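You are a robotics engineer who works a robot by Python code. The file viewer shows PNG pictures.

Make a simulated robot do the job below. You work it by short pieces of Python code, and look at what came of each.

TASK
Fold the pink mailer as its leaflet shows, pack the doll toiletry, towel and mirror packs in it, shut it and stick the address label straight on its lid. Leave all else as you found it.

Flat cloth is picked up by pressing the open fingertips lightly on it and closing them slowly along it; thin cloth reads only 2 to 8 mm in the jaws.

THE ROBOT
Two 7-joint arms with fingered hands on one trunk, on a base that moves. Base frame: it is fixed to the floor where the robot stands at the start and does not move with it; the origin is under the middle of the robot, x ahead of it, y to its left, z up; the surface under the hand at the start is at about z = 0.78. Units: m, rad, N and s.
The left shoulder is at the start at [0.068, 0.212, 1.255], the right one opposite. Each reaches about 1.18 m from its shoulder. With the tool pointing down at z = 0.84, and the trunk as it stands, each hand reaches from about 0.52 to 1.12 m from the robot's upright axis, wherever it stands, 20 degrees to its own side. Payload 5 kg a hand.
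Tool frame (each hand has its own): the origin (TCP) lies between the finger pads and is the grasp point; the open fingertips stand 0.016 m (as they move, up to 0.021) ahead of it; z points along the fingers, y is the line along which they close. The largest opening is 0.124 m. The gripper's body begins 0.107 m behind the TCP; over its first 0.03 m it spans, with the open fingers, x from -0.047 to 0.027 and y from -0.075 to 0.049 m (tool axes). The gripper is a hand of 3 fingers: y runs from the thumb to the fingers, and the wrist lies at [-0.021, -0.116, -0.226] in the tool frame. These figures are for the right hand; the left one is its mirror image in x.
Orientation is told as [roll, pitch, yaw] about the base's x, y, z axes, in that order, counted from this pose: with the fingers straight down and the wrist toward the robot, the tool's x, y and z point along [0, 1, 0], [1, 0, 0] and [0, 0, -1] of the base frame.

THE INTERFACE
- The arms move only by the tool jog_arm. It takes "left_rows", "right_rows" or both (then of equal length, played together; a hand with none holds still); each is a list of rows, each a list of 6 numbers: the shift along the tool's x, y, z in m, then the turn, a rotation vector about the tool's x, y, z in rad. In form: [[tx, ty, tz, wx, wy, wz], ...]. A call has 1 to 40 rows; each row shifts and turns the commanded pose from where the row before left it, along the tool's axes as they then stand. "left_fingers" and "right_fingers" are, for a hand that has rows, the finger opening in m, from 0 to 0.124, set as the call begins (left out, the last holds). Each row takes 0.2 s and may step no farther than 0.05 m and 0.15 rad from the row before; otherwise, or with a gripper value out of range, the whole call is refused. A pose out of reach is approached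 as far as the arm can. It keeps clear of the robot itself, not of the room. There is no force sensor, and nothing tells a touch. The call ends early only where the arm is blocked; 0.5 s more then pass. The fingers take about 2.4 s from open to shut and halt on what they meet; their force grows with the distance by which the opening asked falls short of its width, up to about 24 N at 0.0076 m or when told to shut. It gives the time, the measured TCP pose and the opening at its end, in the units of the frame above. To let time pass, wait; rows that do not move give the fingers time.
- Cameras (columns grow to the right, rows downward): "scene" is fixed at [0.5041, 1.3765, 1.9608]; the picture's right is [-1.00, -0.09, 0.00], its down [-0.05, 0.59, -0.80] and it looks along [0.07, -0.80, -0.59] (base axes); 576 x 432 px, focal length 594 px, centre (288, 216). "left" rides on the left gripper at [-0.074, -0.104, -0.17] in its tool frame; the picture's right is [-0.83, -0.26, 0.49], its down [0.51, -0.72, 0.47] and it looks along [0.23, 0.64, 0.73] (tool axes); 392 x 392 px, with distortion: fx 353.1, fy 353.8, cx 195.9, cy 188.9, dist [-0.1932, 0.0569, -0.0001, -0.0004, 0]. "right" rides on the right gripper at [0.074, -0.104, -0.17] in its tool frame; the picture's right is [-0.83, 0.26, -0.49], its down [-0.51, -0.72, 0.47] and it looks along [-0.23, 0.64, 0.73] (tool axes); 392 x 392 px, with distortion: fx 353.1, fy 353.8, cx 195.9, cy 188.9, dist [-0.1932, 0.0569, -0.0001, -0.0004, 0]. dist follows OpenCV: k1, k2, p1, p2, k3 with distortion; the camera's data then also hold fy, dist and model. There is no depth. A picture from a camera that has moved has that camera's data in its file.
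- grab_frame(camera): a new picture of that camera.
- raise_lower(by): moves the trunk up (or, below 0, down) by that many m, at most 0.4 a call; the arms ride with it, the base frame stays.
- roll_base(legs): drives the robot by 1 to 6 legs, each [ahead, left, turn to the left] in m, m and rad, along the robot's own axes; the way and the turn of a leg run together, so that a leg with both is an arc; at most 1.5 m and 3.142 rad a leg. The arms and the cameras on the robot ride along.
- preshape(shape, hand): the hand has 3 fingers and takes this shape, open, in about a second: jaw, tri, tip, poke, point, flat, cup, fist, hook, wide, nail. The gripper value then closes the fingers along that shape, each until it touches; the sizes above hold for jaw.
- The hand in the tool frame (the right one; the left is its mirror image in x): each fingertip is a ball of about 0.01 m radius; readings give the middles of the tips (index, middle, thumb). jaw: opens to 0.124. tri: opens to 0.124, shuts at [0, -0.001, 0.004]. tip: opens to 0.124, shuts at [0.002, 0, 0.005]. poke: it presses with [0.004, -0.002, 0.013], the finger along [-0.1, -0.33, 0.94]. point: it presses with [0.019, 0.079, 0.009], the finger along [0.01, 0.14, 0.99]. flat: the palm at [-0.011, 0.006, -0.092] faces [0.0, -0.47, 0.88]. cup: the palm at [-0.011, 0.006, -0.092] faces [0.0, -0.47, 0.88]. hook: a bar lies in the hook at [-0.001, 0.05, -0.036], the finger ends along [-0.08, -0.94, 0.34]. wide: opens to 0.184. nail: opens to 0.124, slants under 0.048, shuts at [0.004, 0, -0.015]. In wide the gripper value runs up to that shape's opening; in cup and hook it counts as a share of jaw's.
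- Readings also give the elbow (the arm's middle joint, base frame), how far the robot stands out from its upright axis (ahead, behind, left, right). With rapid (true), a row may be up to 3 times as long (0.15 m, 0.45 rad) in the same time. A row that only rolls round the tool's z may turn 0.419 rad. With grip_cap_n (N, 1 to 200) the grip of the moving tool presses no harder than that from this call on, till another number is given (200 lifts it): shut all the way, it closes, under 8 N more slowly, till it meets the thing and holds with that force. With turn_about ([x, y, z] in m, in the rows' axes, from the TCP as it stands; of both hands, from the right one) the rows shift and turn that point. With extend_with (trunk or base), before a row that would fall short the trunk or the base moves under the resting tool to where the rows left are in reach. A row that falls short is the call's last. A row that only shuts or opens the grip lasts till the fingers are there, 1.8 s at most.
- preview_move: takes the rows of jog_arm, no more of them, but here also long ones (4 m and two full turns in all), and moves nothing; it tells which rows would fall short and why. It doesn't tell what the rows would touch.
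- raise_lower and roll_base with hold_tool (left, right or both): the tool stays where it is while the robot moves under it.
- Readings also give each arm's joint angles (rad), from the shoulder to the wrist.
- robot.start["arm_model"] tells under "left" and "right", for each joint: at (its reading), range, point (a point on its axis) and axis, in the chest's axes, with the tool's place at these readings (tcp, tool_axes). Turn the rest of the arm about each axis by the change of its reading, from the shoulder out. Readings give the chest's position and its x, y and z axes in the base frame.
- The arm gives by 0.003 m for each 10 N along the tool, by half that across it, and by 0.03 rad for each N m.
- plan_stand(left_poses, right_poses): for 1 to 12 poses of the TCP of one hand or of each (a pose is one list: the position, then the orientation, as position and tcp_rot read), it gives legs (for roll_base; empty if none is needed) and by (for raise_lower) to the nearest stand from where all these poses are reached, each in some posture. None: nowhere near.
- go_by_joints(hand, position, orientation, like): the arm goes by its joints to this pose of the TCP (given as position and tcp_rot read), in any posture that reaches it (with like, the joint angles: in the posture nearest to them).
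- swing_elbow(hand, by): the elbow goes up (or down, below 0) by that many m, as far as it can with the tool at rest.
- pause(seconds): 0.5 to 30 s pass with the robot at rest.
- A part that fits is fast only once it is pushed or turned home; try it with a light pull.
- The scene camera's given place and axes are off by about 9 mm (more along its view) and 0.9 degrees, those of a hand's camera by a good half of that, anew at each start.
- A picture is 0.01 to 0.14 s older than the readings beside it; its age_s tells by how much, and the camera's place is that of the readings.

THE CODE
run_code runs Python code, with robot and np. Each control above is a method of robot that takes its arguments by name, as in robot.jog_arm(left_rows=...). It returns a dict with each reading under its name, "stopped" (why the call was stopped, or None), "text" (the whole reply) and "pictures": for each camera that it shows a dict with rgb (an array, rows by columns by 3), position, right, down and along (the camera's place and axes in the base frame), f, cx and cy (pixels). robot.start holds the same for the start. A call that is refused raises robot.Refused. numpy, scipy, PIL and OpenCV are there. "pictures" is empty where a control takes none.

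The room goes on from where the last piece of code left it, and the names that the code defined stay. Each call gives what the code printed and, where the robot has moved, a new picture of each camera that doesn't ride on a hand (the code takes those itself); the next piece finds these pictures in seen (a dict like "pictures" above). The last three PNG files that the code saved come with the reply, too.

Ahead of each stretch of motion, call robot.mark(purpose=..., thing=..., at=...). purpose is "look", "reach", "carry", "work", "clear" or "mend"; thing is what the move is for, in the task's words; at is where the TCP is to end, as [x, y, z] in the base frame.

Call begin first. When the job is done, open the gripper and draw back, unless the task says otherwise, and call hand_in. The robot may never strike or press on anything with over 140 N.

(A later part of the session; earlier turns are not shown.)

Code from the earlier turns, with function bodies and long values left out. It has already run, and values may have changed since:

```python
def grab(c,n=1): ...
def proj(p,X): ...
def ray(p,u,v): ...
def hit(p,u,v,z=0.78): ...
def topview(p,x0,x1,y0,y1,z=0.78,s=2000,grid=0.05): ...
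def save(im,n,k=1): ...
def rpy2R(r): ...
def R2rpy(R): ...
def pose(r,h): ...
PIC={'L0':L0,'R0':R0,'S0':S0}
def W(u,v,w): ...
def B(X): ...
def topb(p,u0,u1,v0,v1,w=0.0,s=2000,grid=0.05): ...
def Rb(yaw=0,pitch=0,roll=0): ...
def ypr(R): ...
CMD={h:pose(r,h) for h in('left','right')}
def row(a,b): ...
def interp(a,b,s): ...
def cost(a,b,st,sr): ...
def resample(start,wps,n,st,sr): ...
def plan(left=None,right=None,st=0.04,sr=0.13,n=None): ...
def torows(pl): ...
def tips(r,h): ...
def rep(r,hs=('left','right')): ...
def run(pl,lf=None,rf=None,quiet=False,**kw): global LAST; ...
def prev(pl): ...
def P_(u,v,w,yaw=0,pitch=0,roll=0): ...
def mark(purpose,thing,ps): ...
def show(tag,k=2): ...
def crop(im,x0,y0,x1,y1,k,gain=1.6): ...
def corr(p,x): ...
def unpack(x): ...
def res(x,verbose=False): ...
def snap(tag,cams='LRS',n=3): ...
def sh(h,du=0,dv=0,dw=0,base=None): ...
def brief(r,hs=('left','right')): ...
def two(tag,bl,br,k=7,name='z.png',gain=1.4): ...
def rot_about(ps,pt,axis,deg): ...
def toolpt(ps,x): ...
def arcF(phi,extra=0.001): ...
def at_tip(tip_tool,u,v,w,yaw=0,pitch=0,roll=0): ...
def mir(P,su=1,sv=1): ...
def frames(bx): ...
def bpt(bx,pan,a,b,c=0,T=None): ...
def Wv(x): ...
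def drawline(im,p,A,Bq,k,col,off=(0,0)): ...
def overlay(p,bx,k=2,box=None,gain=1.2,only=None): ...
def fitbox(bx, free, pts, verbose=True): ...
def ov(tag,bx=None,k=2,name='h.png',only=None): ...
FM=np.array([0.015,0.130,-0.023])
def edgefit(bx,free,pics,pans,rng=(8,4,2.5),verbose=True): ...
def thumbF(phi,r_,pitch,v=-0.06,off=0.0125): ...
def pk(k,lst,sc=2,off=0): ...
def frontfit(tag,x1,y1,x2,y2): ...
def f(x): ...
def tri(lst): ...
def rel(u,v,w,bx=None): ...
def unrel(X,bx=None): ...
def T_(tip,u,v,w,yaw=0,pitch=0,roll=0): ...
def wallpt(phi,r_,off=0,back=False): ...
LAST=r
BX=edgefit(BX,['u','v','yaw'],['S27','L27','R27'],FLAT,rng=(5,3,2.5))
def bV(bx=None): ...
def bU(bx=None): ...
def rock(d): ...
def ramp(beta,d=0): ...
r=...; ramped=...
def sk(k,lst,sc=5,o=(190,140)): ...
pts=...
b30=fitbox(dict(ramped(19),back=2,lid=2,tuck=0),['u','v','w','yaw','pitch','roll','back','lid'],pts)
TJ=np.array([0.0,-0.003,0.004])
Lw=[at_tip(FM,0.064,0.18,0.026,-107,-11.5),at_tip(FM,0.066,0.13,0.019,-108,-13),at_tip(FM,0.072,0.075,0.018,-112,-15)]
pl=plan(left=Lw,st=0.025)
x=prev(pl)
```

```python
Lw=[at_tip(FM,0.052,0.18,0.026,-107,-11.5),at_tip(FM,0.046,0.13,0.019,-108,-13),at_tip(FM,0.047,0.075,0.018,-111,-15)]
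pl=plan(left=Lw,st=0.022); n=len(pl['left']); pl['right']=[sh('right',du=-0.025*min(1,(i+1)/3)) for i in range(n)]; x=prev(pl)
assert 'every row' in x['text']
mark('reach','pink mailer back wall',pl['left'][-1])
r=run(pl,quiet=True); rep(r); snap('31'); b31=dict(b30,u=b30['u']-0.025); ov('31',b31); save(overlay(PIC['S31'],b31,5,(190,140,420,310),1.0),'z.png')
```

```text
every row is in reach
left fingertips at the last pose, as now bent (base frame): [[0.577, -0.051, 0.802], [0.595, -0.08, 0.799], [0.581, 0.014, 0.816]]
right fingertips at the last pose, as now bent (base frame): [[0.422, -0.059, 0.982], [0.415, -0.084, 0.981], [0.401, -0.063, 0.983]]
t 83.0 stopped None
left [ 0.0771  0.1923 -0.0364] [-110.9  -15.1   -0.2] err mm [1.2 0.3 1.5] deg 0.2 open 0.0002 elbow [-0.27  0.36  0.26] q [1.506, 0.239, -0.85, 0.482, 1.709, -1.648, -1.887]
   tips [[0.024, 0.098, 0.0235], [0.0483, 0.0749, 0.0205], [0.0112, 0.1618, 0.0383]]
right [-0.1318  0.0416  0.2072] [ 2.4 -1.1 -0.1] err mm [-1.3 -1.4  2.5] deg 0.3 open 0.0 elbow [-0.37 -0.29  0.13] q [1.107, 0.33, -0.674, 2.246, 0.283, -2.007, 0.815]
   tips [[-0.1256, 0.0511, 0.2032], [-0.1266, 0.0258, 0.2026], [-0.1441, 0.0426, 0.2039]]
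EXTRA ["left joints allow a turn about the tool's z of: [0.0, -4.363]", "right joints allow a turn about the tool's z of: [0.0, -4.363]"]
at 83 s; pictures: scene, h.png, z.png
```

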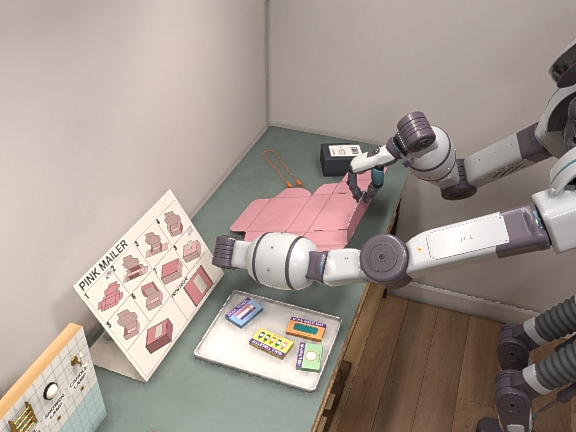

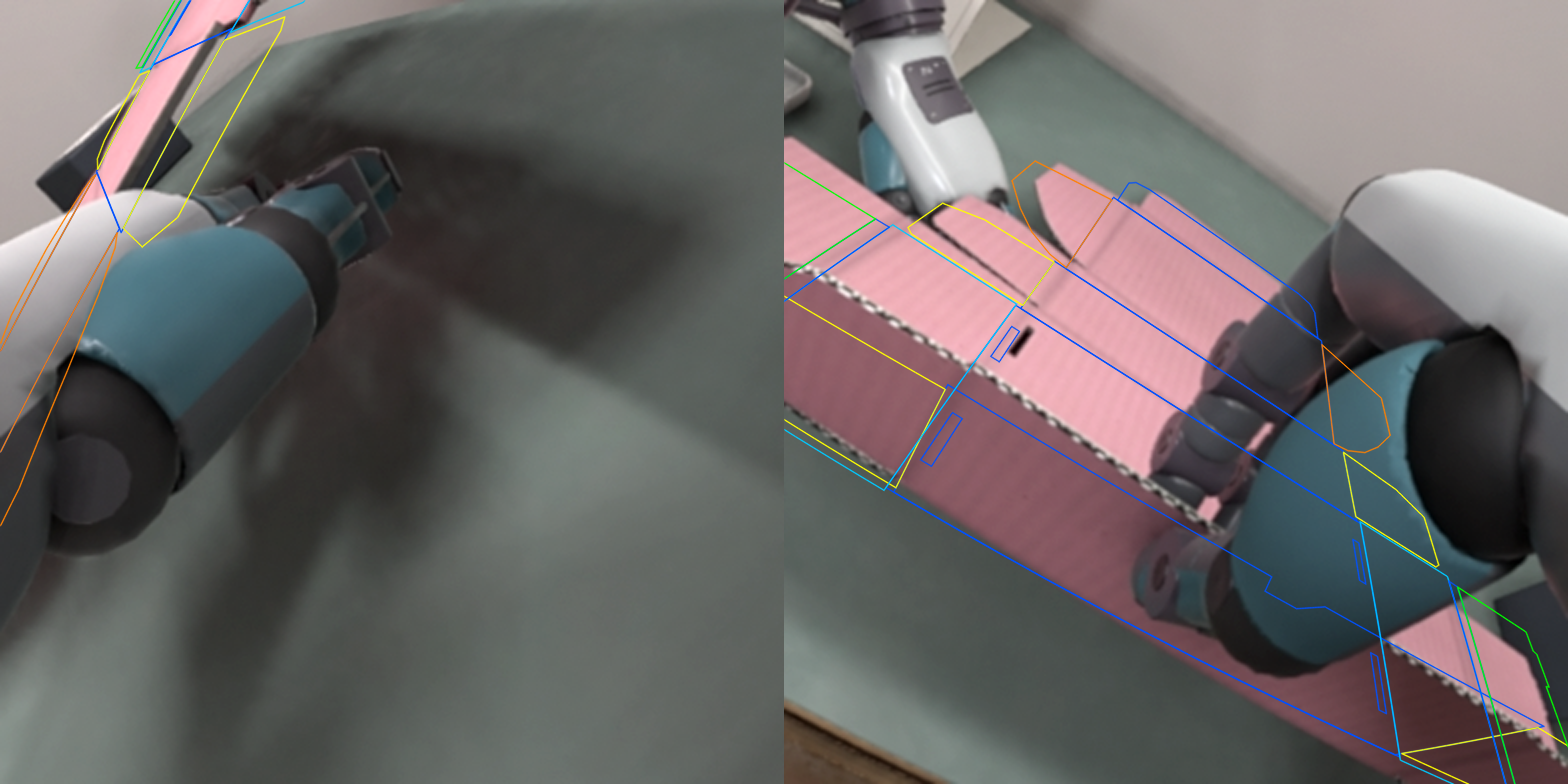

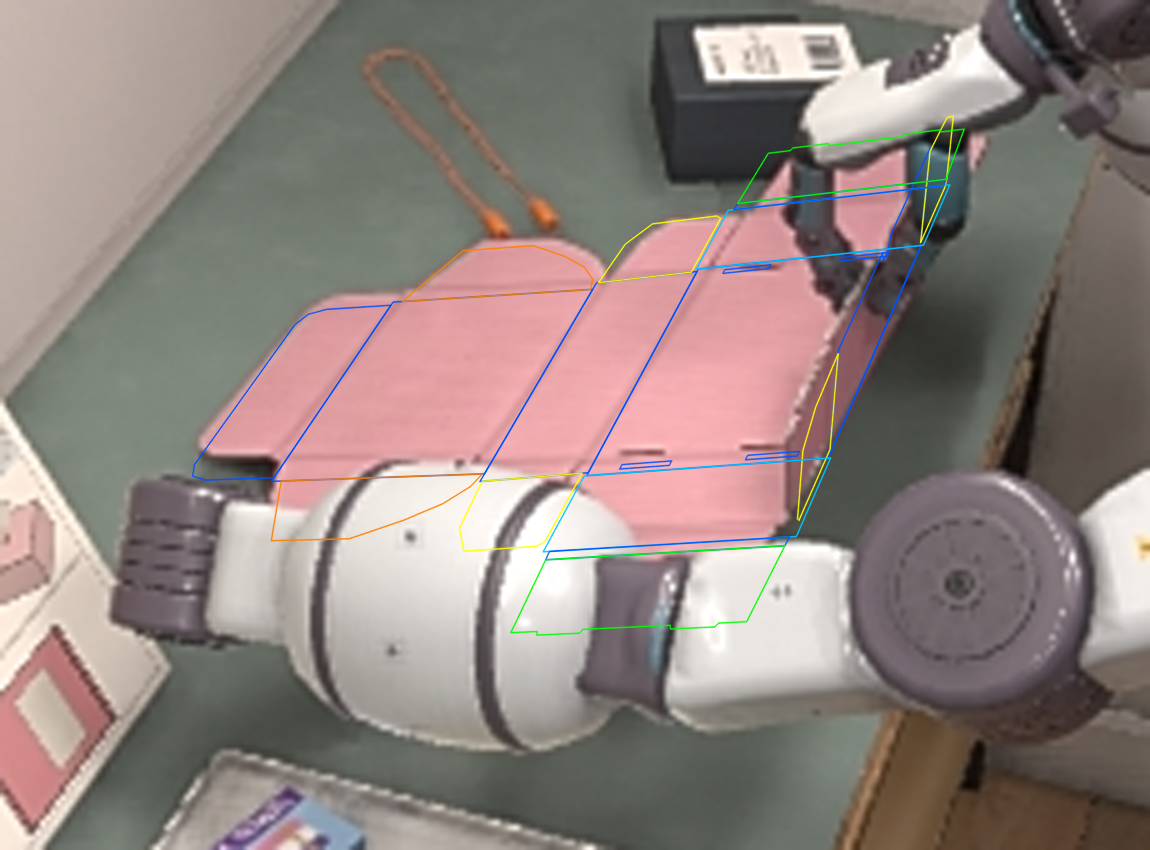

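```python
mark('carry','pink mailer',at_tip(TJ,-0.187,0.045,0.056,3,-28))
pl=plan(right=[at_tip(TJ,-0.16,0.043,0.16,3,-10),at_tip(TJ,-0.178,0.045,0.112,3,-19),at_tip(TJ,-0.185,0.045,0.072,3,-25)],st=0.02)
r=run(pl,quiet=True); brief(r); snap('32'); b=dict(BX,u=-0.086,v=0.01,w=0.03,pitch=-10,front=72); ov('32',b); save(overlay(PIC['S32'],b,5,(190,140,420,310),1.0),'z.png')
```

```text
l cmd [ 0.0759  0.192  -0.0379] err [ 0.2 -0.2  1.5] rot [0.1 0.1 0.1] o 0.0002 ft [[-16.1, 118.9, -30.0], [14.9, 130.6, -23.8], [-50.9, 69.6, -58.4]] w [23.3 20.3 38.1]
r cmd [-0.184   0.0451  0.0769] err [-0.8 -0.4  0.7] rot [ 0.2  0.1 -0.1] o 0.0 ft [[8.0, 7.2, 4.2], [-16.4, 4.3, 3.9], [0.5, -12.7, 3.7]] w [76.8 75.8 68.9]
at 85 s; pictures: scene, h.png, z.png
```

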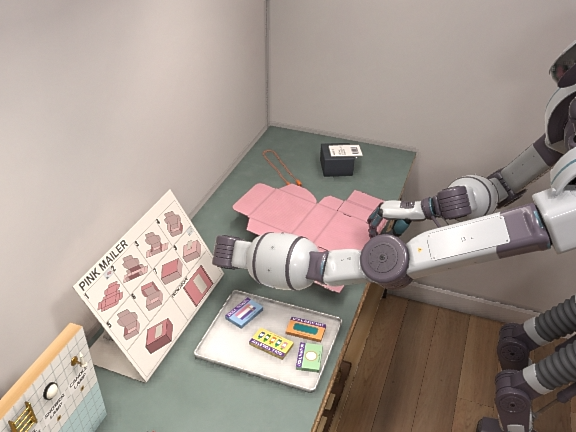

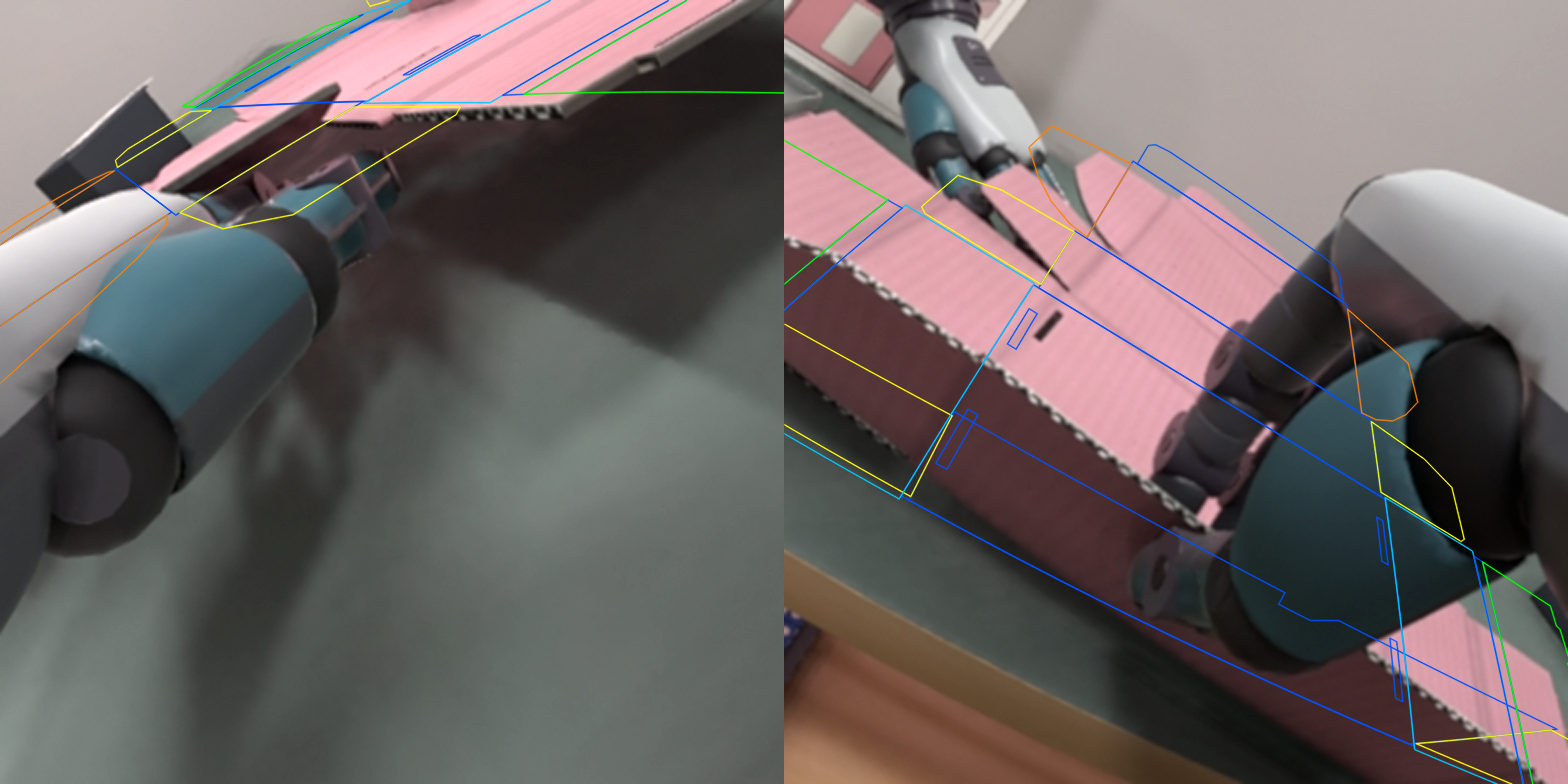

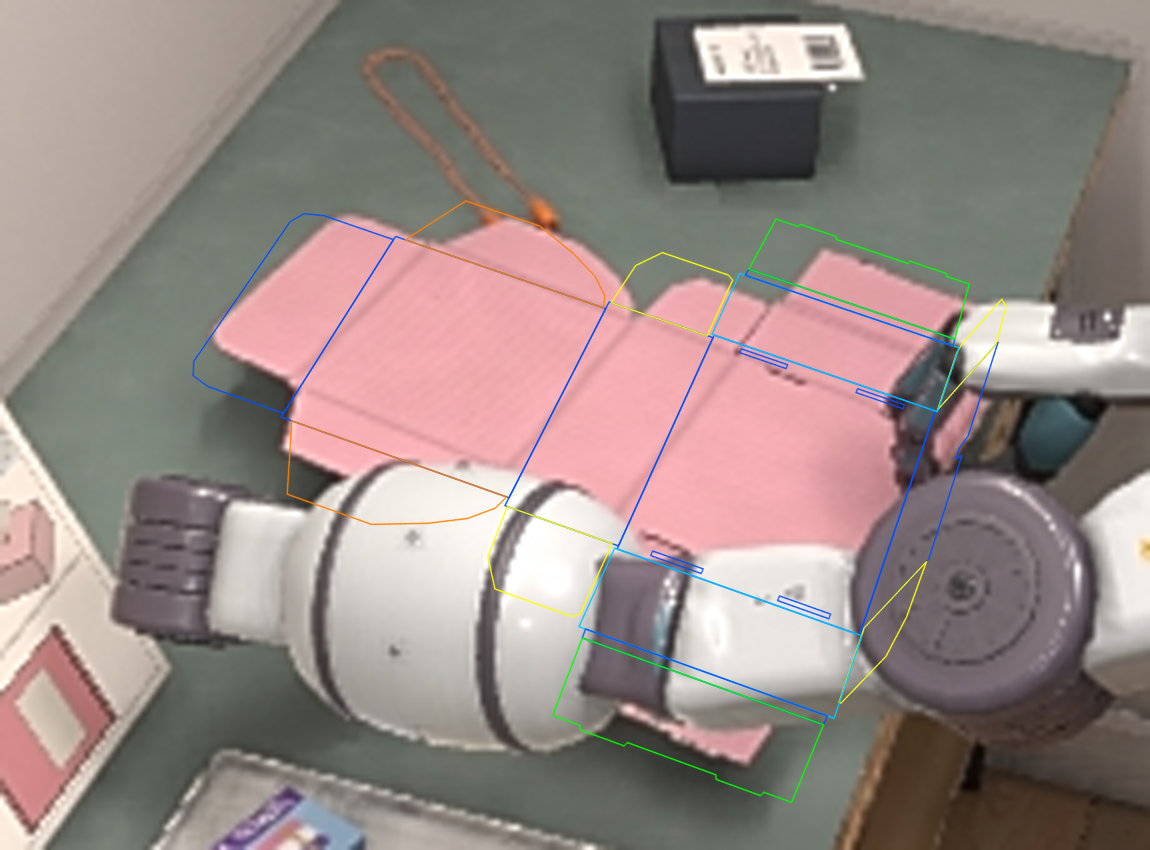

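```python
pts=pk('R32',[('base',0.04,0.1093,1048,326),('base',0.0783,0.1136,1068,288),('wL',0.2683,0.1685,1102,152),('wL',0.2146,0.1685,1076,166),('eBL',0.1313,0.185,1003,165),('base',-0.076,0.113,908,452),('iL',0.0702,0.2662,832,112)],off=784)
pts+=pk('L32',[('iL',0.0702,0.2662,565,106),('oL',0.0775,0.191,388,121)])
pts+=sk('S32',[('base',0.04,-0.1093,786,375),('base',0.0783,-0.1136,738,352),('wL',0.2683,0.1685,284,447),('wR',0.2683,-0.1685,510,218),('iR',0.0702,-0.2662,826,251),('iL',-0.0702,0.2662,752,762)])
b32=fitbox(dict(b),['u','v','w','yaw','pitch','roll','back','lid','eBL','oL','oR'],pts)
for n,a,c in [('back',0.076,0.113),('back',0.076,-0.113),('back',0.1485,0.113),('eBL',0.08,0.185),('iL',0.0702,0.2662),('iR',0.0702,-0.2662),('iR',-0.0702,-0.2662),('base',-0.076,0.113),('base',-0.076,0.04),('base',-0.076,-0.113),('tuck',0.364,0)]: print(n,a,c,bpt(b32,n,a,c))
print(tips(LAST,'left'),tips(LAST,'right')); ov('32',b32)
```

```text
{'u': -0.0895, 'v': 0.0084, 'w': 0.0262, 'yaw': -5.5205, 'pitch': -6.9728, 'roll': 4.9392, 'back': 2.8202, 'lid': -2.876, 'eBL': 6.28, 'oL': 0.6194, 'oR': 2.2733} res [-1.2 -1.3 -0.7  0.6 -0.6 -0.2  0.3 -0.2  4.6  1.2  1.7  0.4  1.  -1.2  1.1  0.1 -1.9 -0.   0.7  0.5  0.1  0.4  0.3  0.7  1.2 -0.4  0.4  0.1 -2.2  0.5]
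back 0.076 0.113 [-0.0047  0.1133  0.0473]
back 0.076 -0.113 [-0.0241 -0.1111  0.028 ]
back 0.1485 0.113 [0.0663 0.1061 0.0596]
eBL 0.08 0.185 [0.0039 0.1834 0.0618]
iL 0.0702 0.2662 [0.0024 0.2658 0.0613]
iR 0.0702 -0.2662 [-0.0436 -0.2629  0.0201]
iR -0.0702 -0.2662 [-0.1823 -0.2495  0.003 ]
base -0.076 0.113 [-0.1549  0.1278  0.0288]
base -0.076 0.04 [-0.1612  0.0553  0.0226]
base -0.076 -0.113 [-0.1742 -0.0966  0.0095]
tuck 0.364 0 [ 0.2696 -0.0266  0.0759]
[[0.0229 0.0975 0.0233]
 [0.0472 0.0744 0.0203]
 [0.01   0.1612 0.0381]] [[-0.1768  0.0531  0.0768]
 [-0.1784  0.0285  0.0758]
 [-0.1947  0.0447  0.0689]]
at 85 s; pictures: h.png
```

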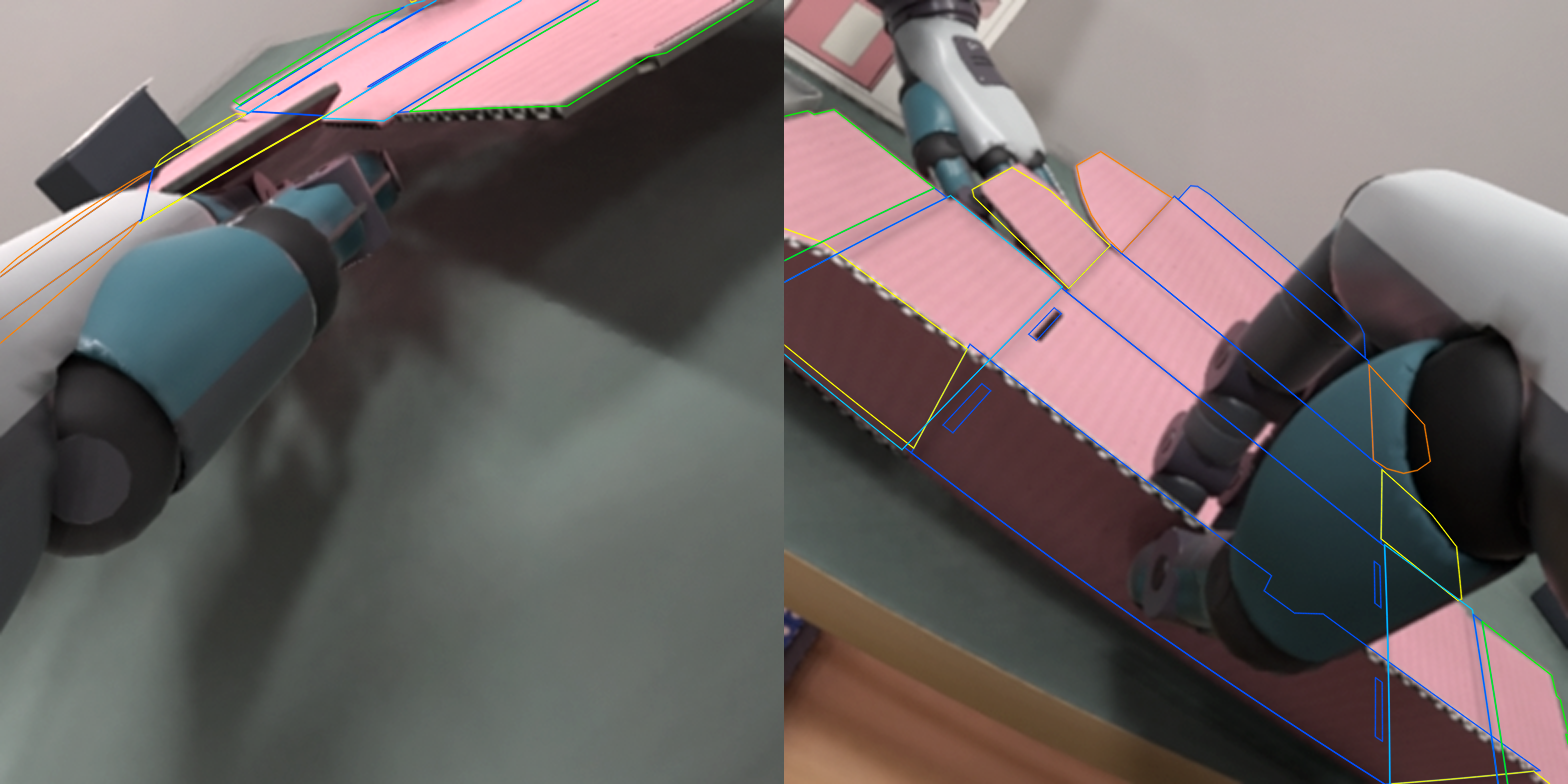

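```python
pl=plan(right=[at_tip(TJ,-0.189,0.048,0.066,8,-26),at_tip(TJ,-0.190,0.05,0.051,8,-28)],st=0.008,sr=0.05)
r=run(pl,quiet=True,rf=0.0,grip_cap_n=24); brief(r); snap('33'); b=dict(BX,u=-0.089,v=0.01,w=0.018,pitch=-14,front=72,yaw=0); ov('33',b); save(overlay(PIC['S33'],b,5,(190,140,420,310),1.0),'z.png')
```

```text
l cmd [ 0.0759  0.192  -0.0379] err [ 0.1 -0.   1.4] rot [0.1 0.1 0.1] o 0.119 ft [[-16.6, 117.5, -28.3], [14.9, 130.6, -23.8], [-50.9, 69.6, -58.4]] w [21.2 20.2 38. ]
r cmd [-0.1892  0.0501  0.0559] err [-0.1 -0.9  2.2] rot [-0.3 -0.1 -0.2] o 0.0 ft [[9.6, 6.5, 4.1], [-16.5, 2.0, 2.8], [2.1, -12.2, 3.3]] w [57.5 56.7 49.4]
at 86 s; pictures: scene, h.png, z.png
```

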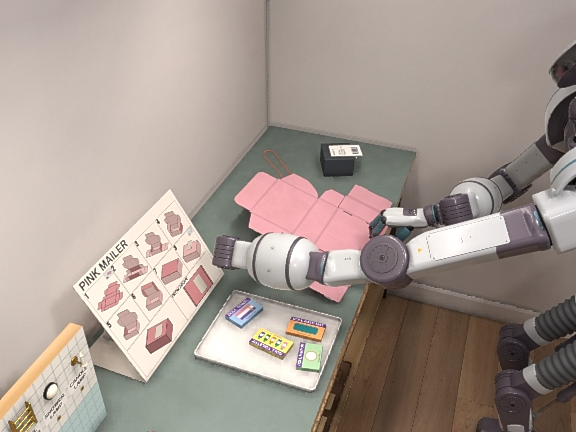

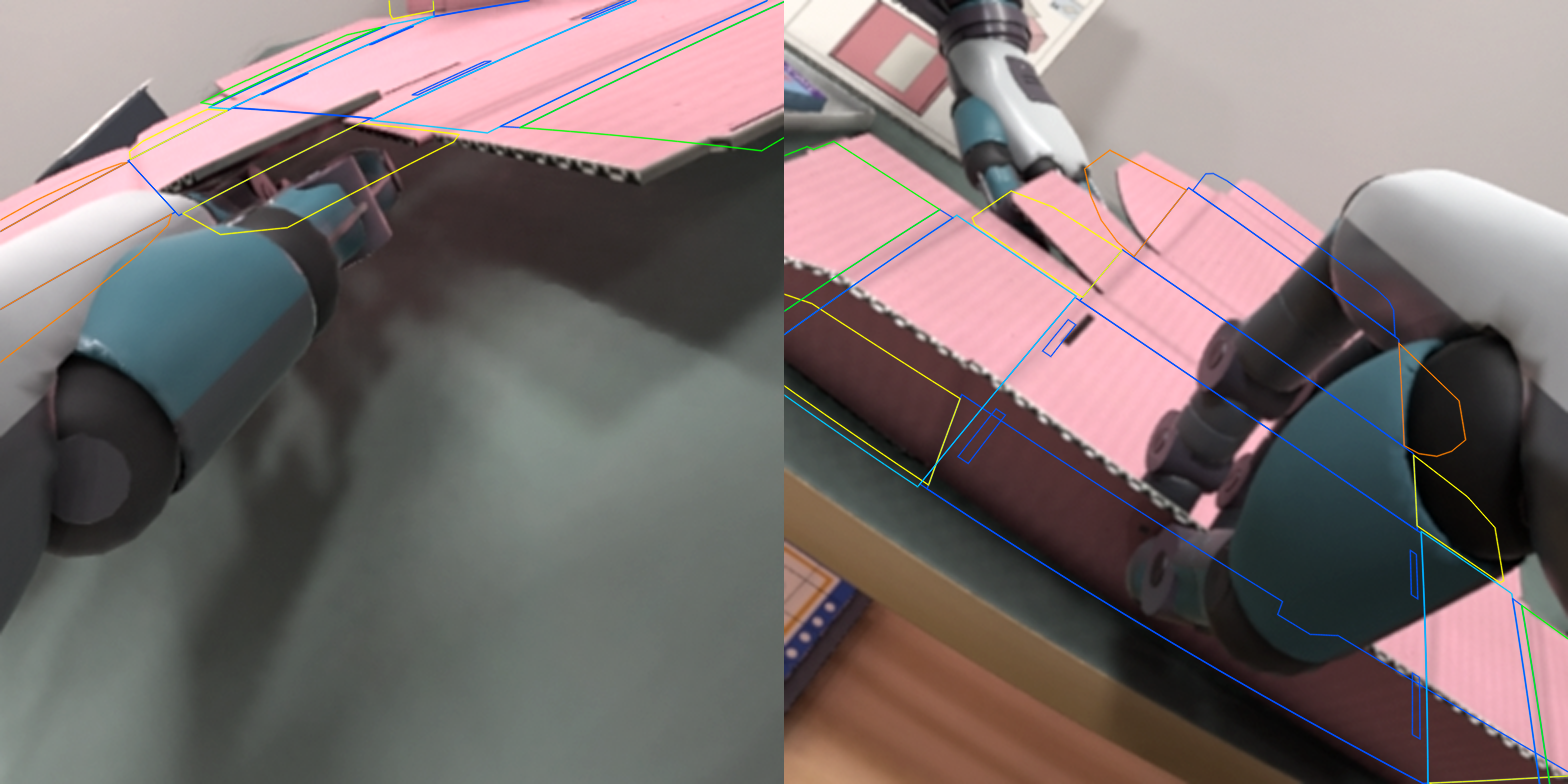

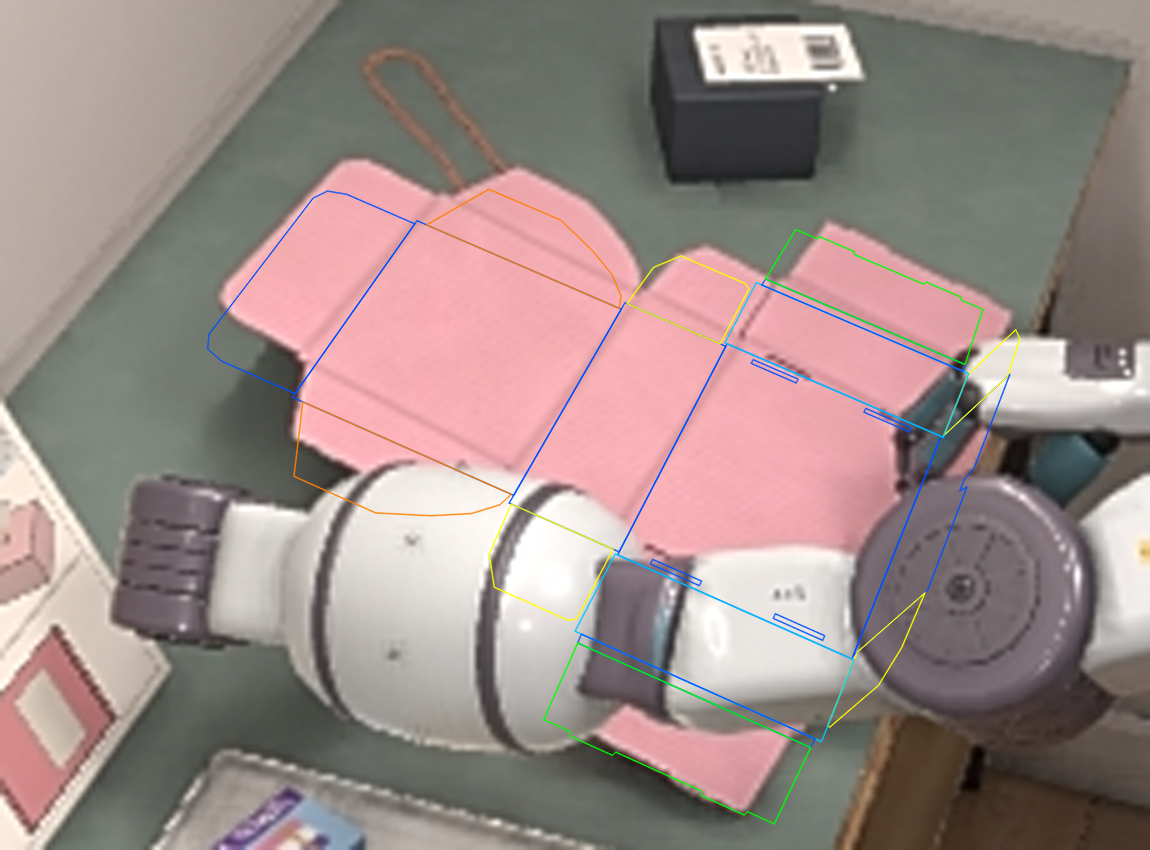

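```python
pts=pk('R33',[('base',0.04,0.1093,1078,330),('base',0.0783,0.1136,1102,292),('wL',0.2683,0.1685,1146,152),('wL',0.2146,0.1685,1117,170),('eBL',0.1313,0.185,1058,170),('iL',0.0702,0.2662,855,136)],off=784)
pts+=pk('L33',[('iL',0.0702,0.2662,641,172),('oL',0.0775,0.191,414,133)])
pts+=sk('S33',[('base',0.04,-0.1093,787,367),('base',0.0783,-0.1136,742,336),('wL',0.2683,0.1685,294,436),('wR',0.2683,-0.1685,517,167),('iR',0.0702,-0.2662,826,222),('iR',-0.0702,-0.2662,1011,314),('iL',-0.0702,0.2662,746,811)])
b33=fitbox(dict(b32),['u','v','w','yaw','pitch','roll','back','lid','eBL'],pts)
for n,a,c in [('back',0.076,0.113),('back',0.076,-0.113),('back',0.1485,0.113),('eBL',0.08,0.185),('oL',0.0775,0.16),('oL',0.0775,0.191),('iL',0.0702,0.2662),('iR',-0.0702,-0.2662),('base',-0.076,0.113),('base',-0.076,0.04),('base',-0.076,-0.113),('tuck',0.364,0)]: print(n,a,c,bpt(b33,n,a,c))
print(tips(LAST,'left'),tips(LAST,'right')); ov('33',b33)
```

```text
{'u': -0.0886, 'v': 0.008, 'w': 0.0211, 'yaw': -4.1926, 'pitch': -16.2542, 'roll': 0.2361, 'back': -3.7398, 'lid': 5.5345, 'eBL': 15.5705} res [-0.1  0.2  0.3  0.6 -0.7 -0.4 -0.5  0.5 -0.9 -0.9  7.2 -1.  -0.5 -0.6  2.3  2.7  0.4 -0.4 -0.5 -0.3 -0.1 -0.1  0.7 -0.6  0.6 -0.7 -0.1 -0.4 -1.4  0.5]
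back 0.076 0.113 [-0.0077  0.1154  0.0451]
back 0.076 -0.113 [-0.024  -0.11    0.0442]
back 0.1485 0.113 [0.0628 0.1103 0.0608]
eBL 0.08 0.185 [-0.003   0.1845  0.0651]
oL 0.0775 0.16 [-0.0031  0.1622  0.0461]
oL 0.0775 0.191 [-0.0009  0.1931  0.0466]
iL 0.0702 0.2662 [-0.0027  0.2686  0.0456]
iR -0.0702 -0.2662 [-0.1767 -0.2523  0.0084]
base -0.076 0.113 [-0.1533  0.1261  0.0025]
base -0.076 0.04 [-0.1585  0.0533  0.0022]
base -0.076 -0.113 [-0.1695 -0.0993  0.0016]
tuck 0.364 0 [ 0.2591 -0.0175  0.1271]
[[0.0226 0.0987 0.0212]
 [0.0471 0.0745 0.0202]
 [0.0099 0.1614 0.038 ]] [[-0.183   0.0598  0.0575]
 [-0.1841  0.0333  0.0567]
 [-0.1988  0.05    0.0494]]
at 86 s; pictures: h.png
```

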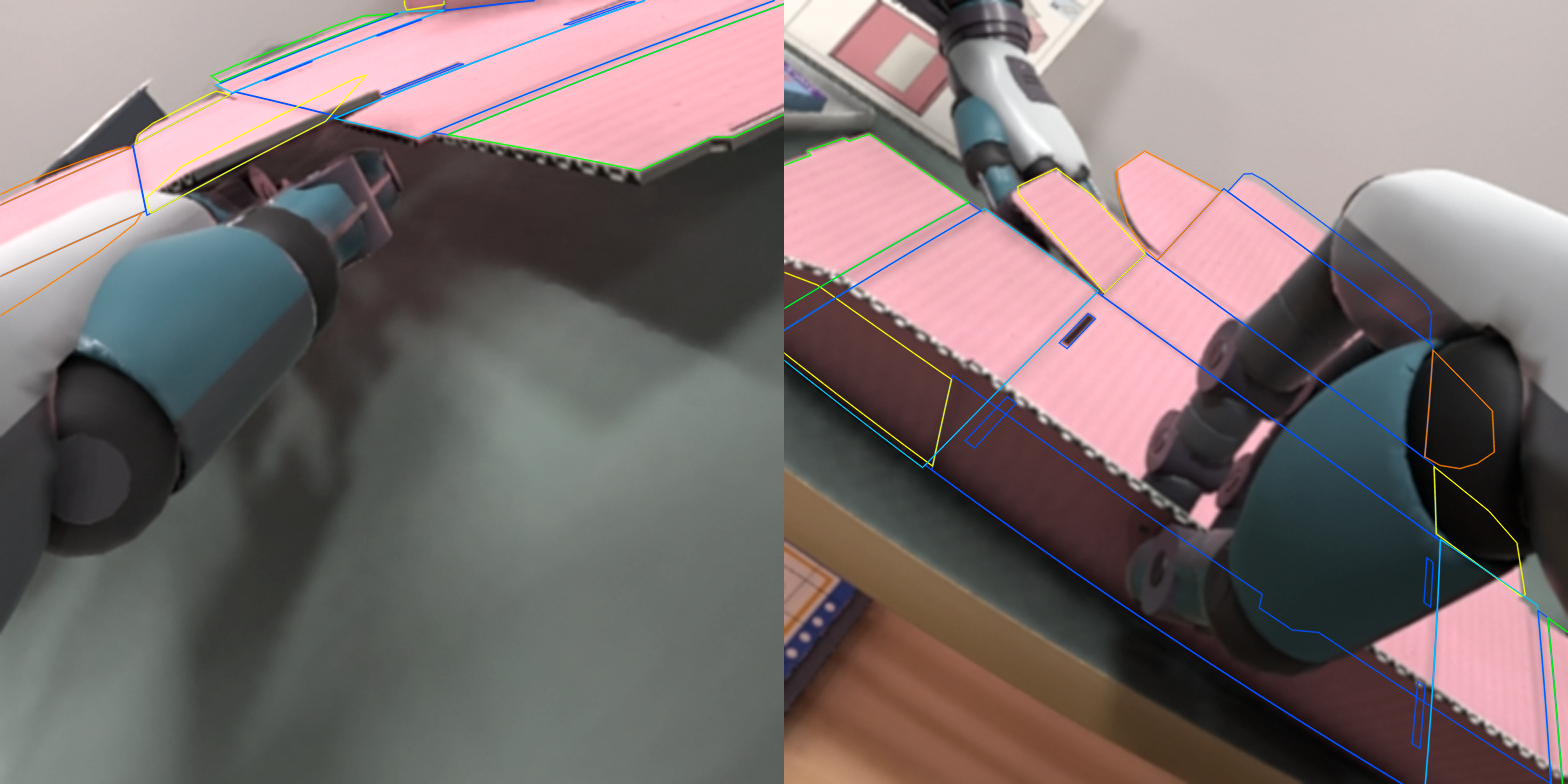

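```python
run(plan(right=[sh('right',du=-0.008,dw=0.002)],n=2),quiet=True)
BX=dict(u=-0.0935,v=0.008,yaw=-4.2,front=70)
JF=np.array([-0.004,0.0715,0.0045])
mark('work','pink mailer back wall',T_(JF,-0.025,0.06,0.0,0,-15))
a=CMD['right']
pl={'right':[a,a,a,a,a,a]+resample(a,[T_(JF,-0.03,0.06,0.06,0,-18),T_(JF,-0.025,0.06,0.032,0,-15)],6,0.02,0.1)}
pl['left']=[sh('left',dw=-0.005*min(1,i/6)) for i in range(12)]
r=run(pl,rf=0.124,quiet=True); brief(r); snap('34'); b=dict(b33,u=b33['u']-0.008); ov('34',b,name='h2.png')
print(unrel(tips(r,'right')))
```

```text
l cmd [ 0.0759  0.192  -0.0429] err [ 1.3  2.  -0.5] rot [0.1 0.2 0. ] o 0.0001 ft [[-16.4, 118.3, -31.3], [14.9, 130.6, -23.8], [-50.9, 69.6, -58.4]] w [17.4 13.2 31.2]
r cmd [-0.1838  0.0788  0.0178] err [ 0.8 -0.3 -0.5] rot [ 0.1 -0.1 -0. ] o 0.1185 ft [[9.1, 71.7, 4.1], [-16.5, 71.4, 5.1], [0.2, -72.1, 2.3]] w [32.  30.9 -3.7]
[[-0.0241  0.0728  0.032 ]
 [-0.0242  0.0472  0.0309]
 [-0.1634  0.064  -0.0037]]
at 95 s; pictures: scene, h2.png
```

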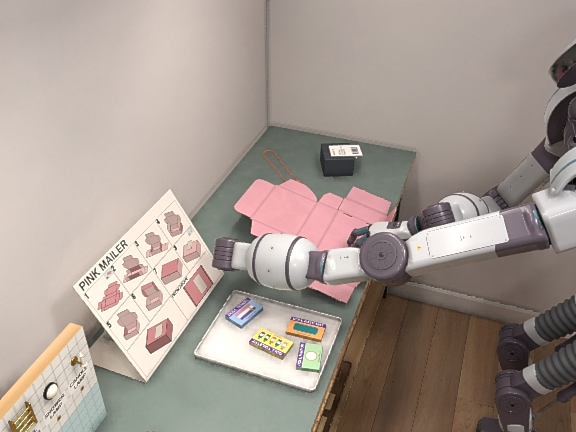

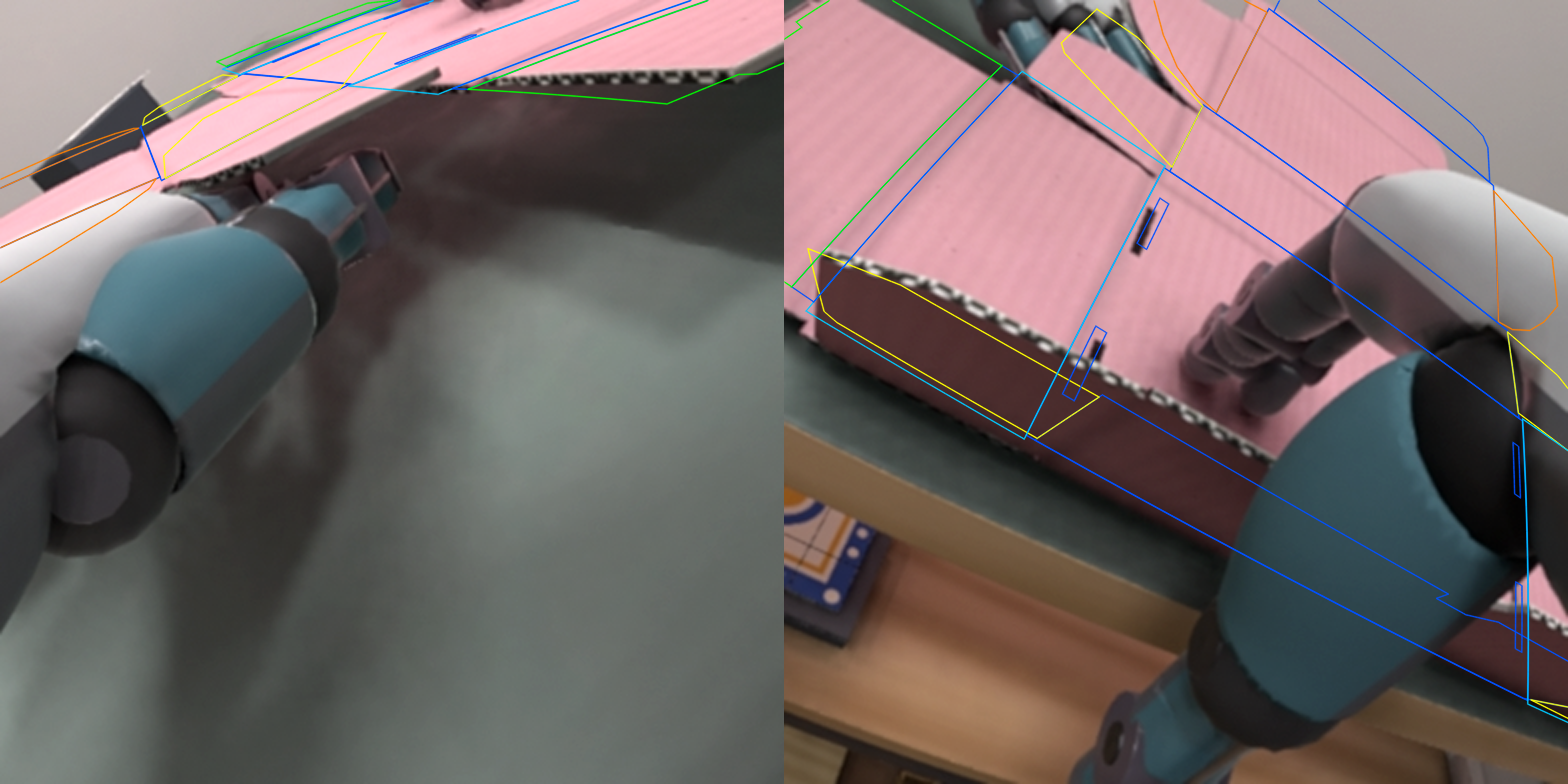

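```python
r=run(plan(right=[T_(JF,-0.024,0.06,-0.001,0,-15)],st=0.007),quiet=True); brief(r); snap('35'); b=dict(BX,back=40,front=60,eBL=25); ov('35',b); save(overlay(PIC['S35'],b,5,(190,140,420,310),1.0),'z.png')
print(unrel(tips(r,'right')),unrel(tips(r,'left')))
```

```text
l cmd [ 0.0759  0.192  -0.0429] err [ 1.   1.3 -0.7] rot [ 0.7 -0.2  0.2] o 0.0001 ft [[-15.7, 118.6, -27.8], [15.6, 130.9, -23.7], [-50.9, 69.6, -58.4]] w [12.7 11.7 30.3]
r cmd [-0.1828  0.0787 -0.0152] err [ 0.9  0.6 11.9] rot [-0.3 -2.9 -0.4] o 0.1188 ft [[8.5, 71.8, 3.9], [-15.6, 74.6, 4.2], [0.2, -72.1, 2.3]] w [ 15.   15.6 -27.6]
[[-0.0238  0.0727  0.015 ]
 [-0.0212  0.0486  0.0156]
 [-0.1613  0.0653 -0.0276]] [[0.1103 0.0983 0.0127]
 [0.1366 0.077  0.0117]
 [0.0924 0.1611 0.0303]]
at 97 s; pictures: scene, h.png, z.png
```

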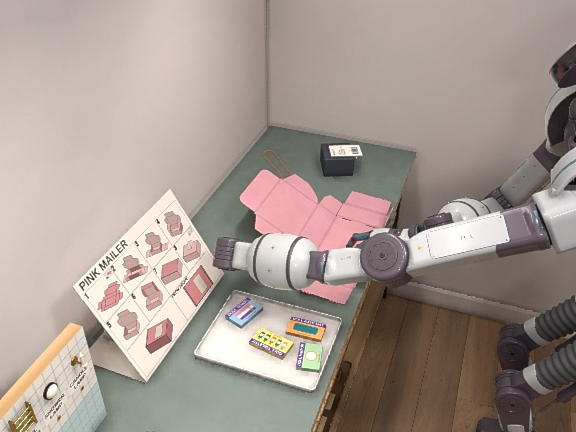

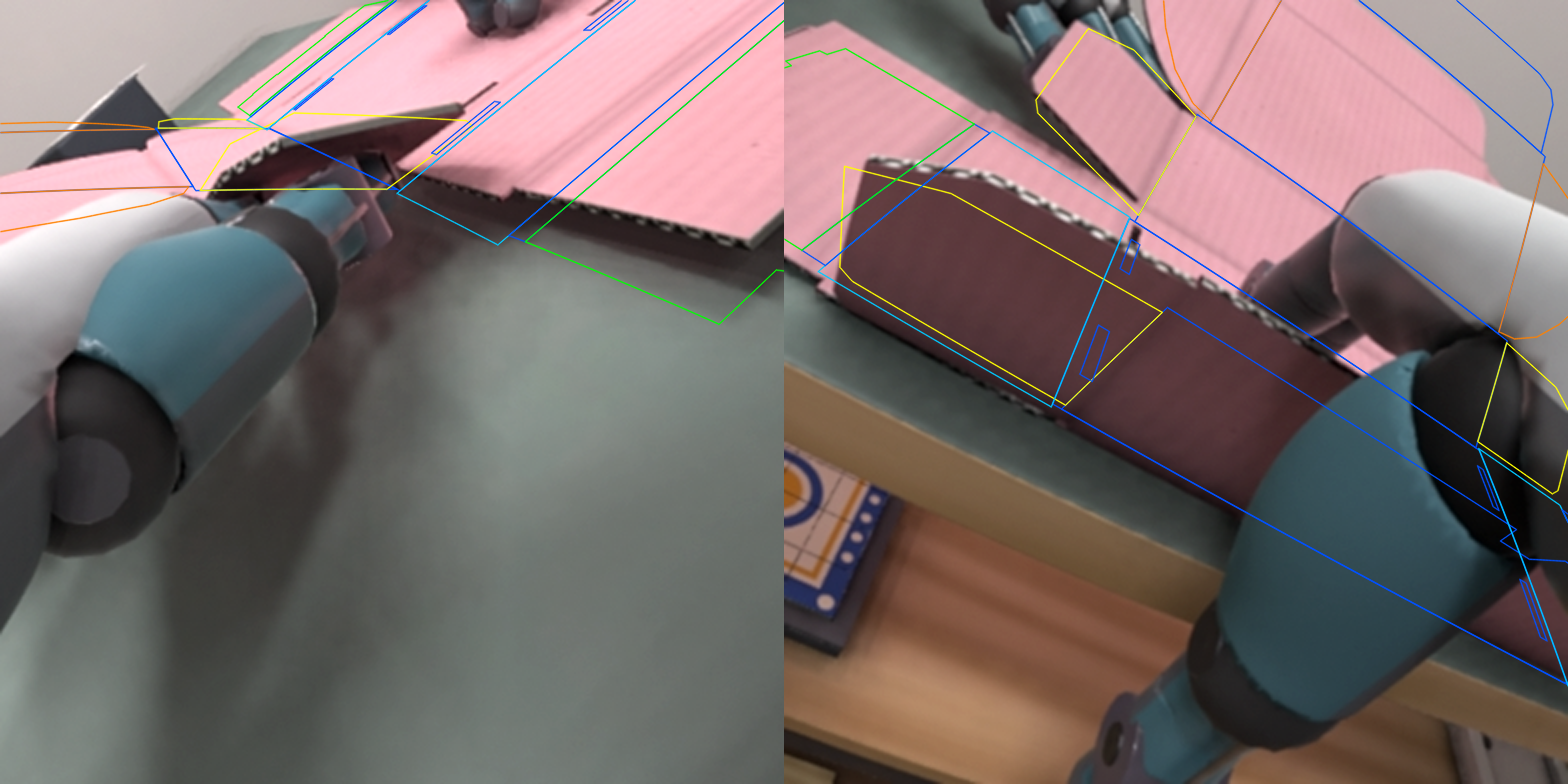

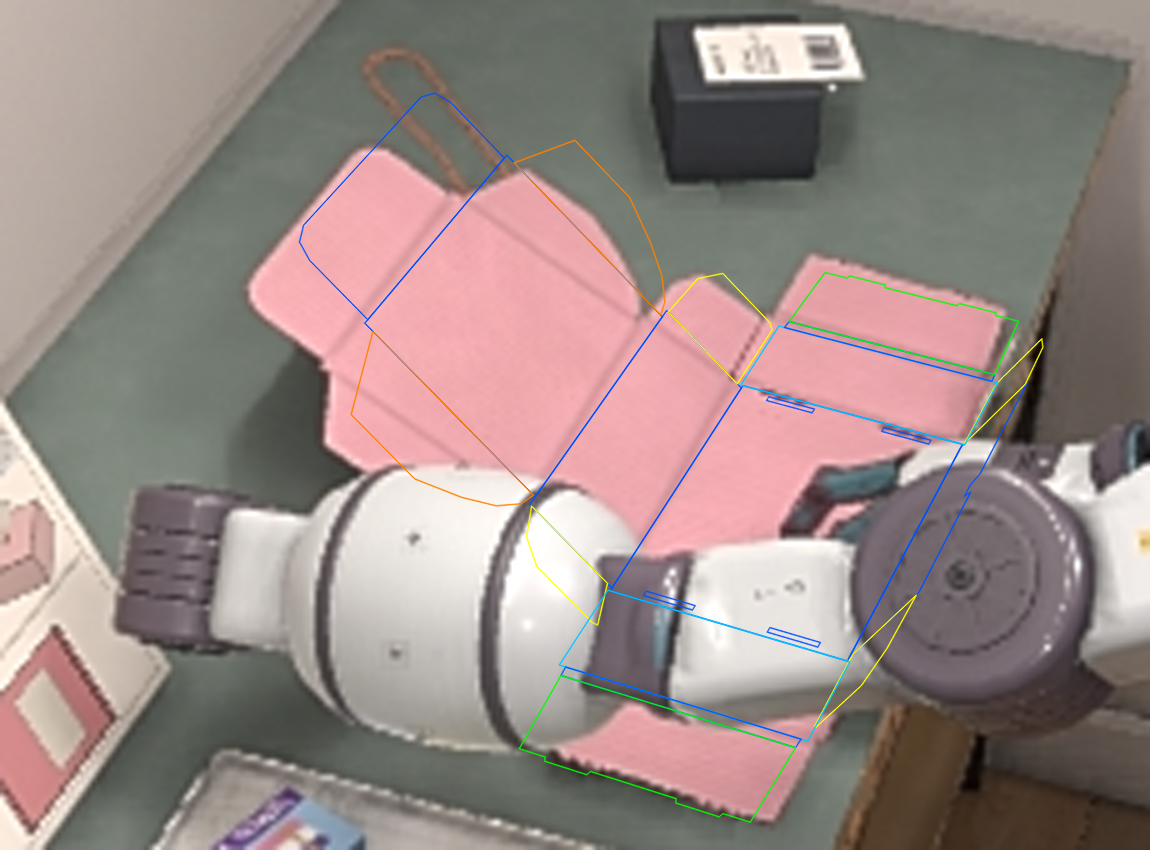

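```python
pts=pk('R35',[('base',0.0783,0.1136,1136,200),('iL',0.0702,0.2662,833,22),('oL',0.0775,0.191,993,111),('front',-0.1495,0.113,1147,250),('eBL',0.1313,0.185,1076,22),('back',0.1485,0.108,1196,112)],off=784)
pts+=pk('L35',[('iL',0.0702,0.2662,750,238),('oL',0.0775,0.191,502,194),('base',0.024,0.1093,496,83),('iR',0.0702,-0.2662,219,104)])
pts+=sk('S35',[('base',0.04,-0.1093,786,396),('base',-0.04,-0.1093,905,430),('base',0.0783,-0.1136,733,372),('wL',0.2683,0.1685,325,445),('wR',0.2683,-0.1685,525,170),('iR',0.0702,-0.2662,812,254),('iL',-0.0702,0.2662,770,821)])
b35=fitbox(dict(b),['u','v','w','yaw','pitch','roll','back','lid','eBL','oL','front'],pts)
ov('35',b35)
```

```text
{'u': -0.0931, 'v': 0.0086, 'w': 0.0024, 'yaw': -2.052, 'pitch': -7.0818, 'roll': -0.6389, 'back': 22.536, 'lid': -2.9006, 'eBL': 18.7839, 'oL': 2.1272, 'front': 93.3866} res [ 1.5  0.3  2.8 -0.6  0.  -1.7 21.1  0.2 -0.5 -0.7 -0.1  0.2  0.2  0.3  0.5 -0.   2.8  2.1  0.2 -1.3 -0.3 -0.3 -1.   1.  -0.1  0.  -1.1  0.9  0.9 -1.2  0.1
  0.3 -0.6  1.7]
at 97 s; pictures: h.png
```

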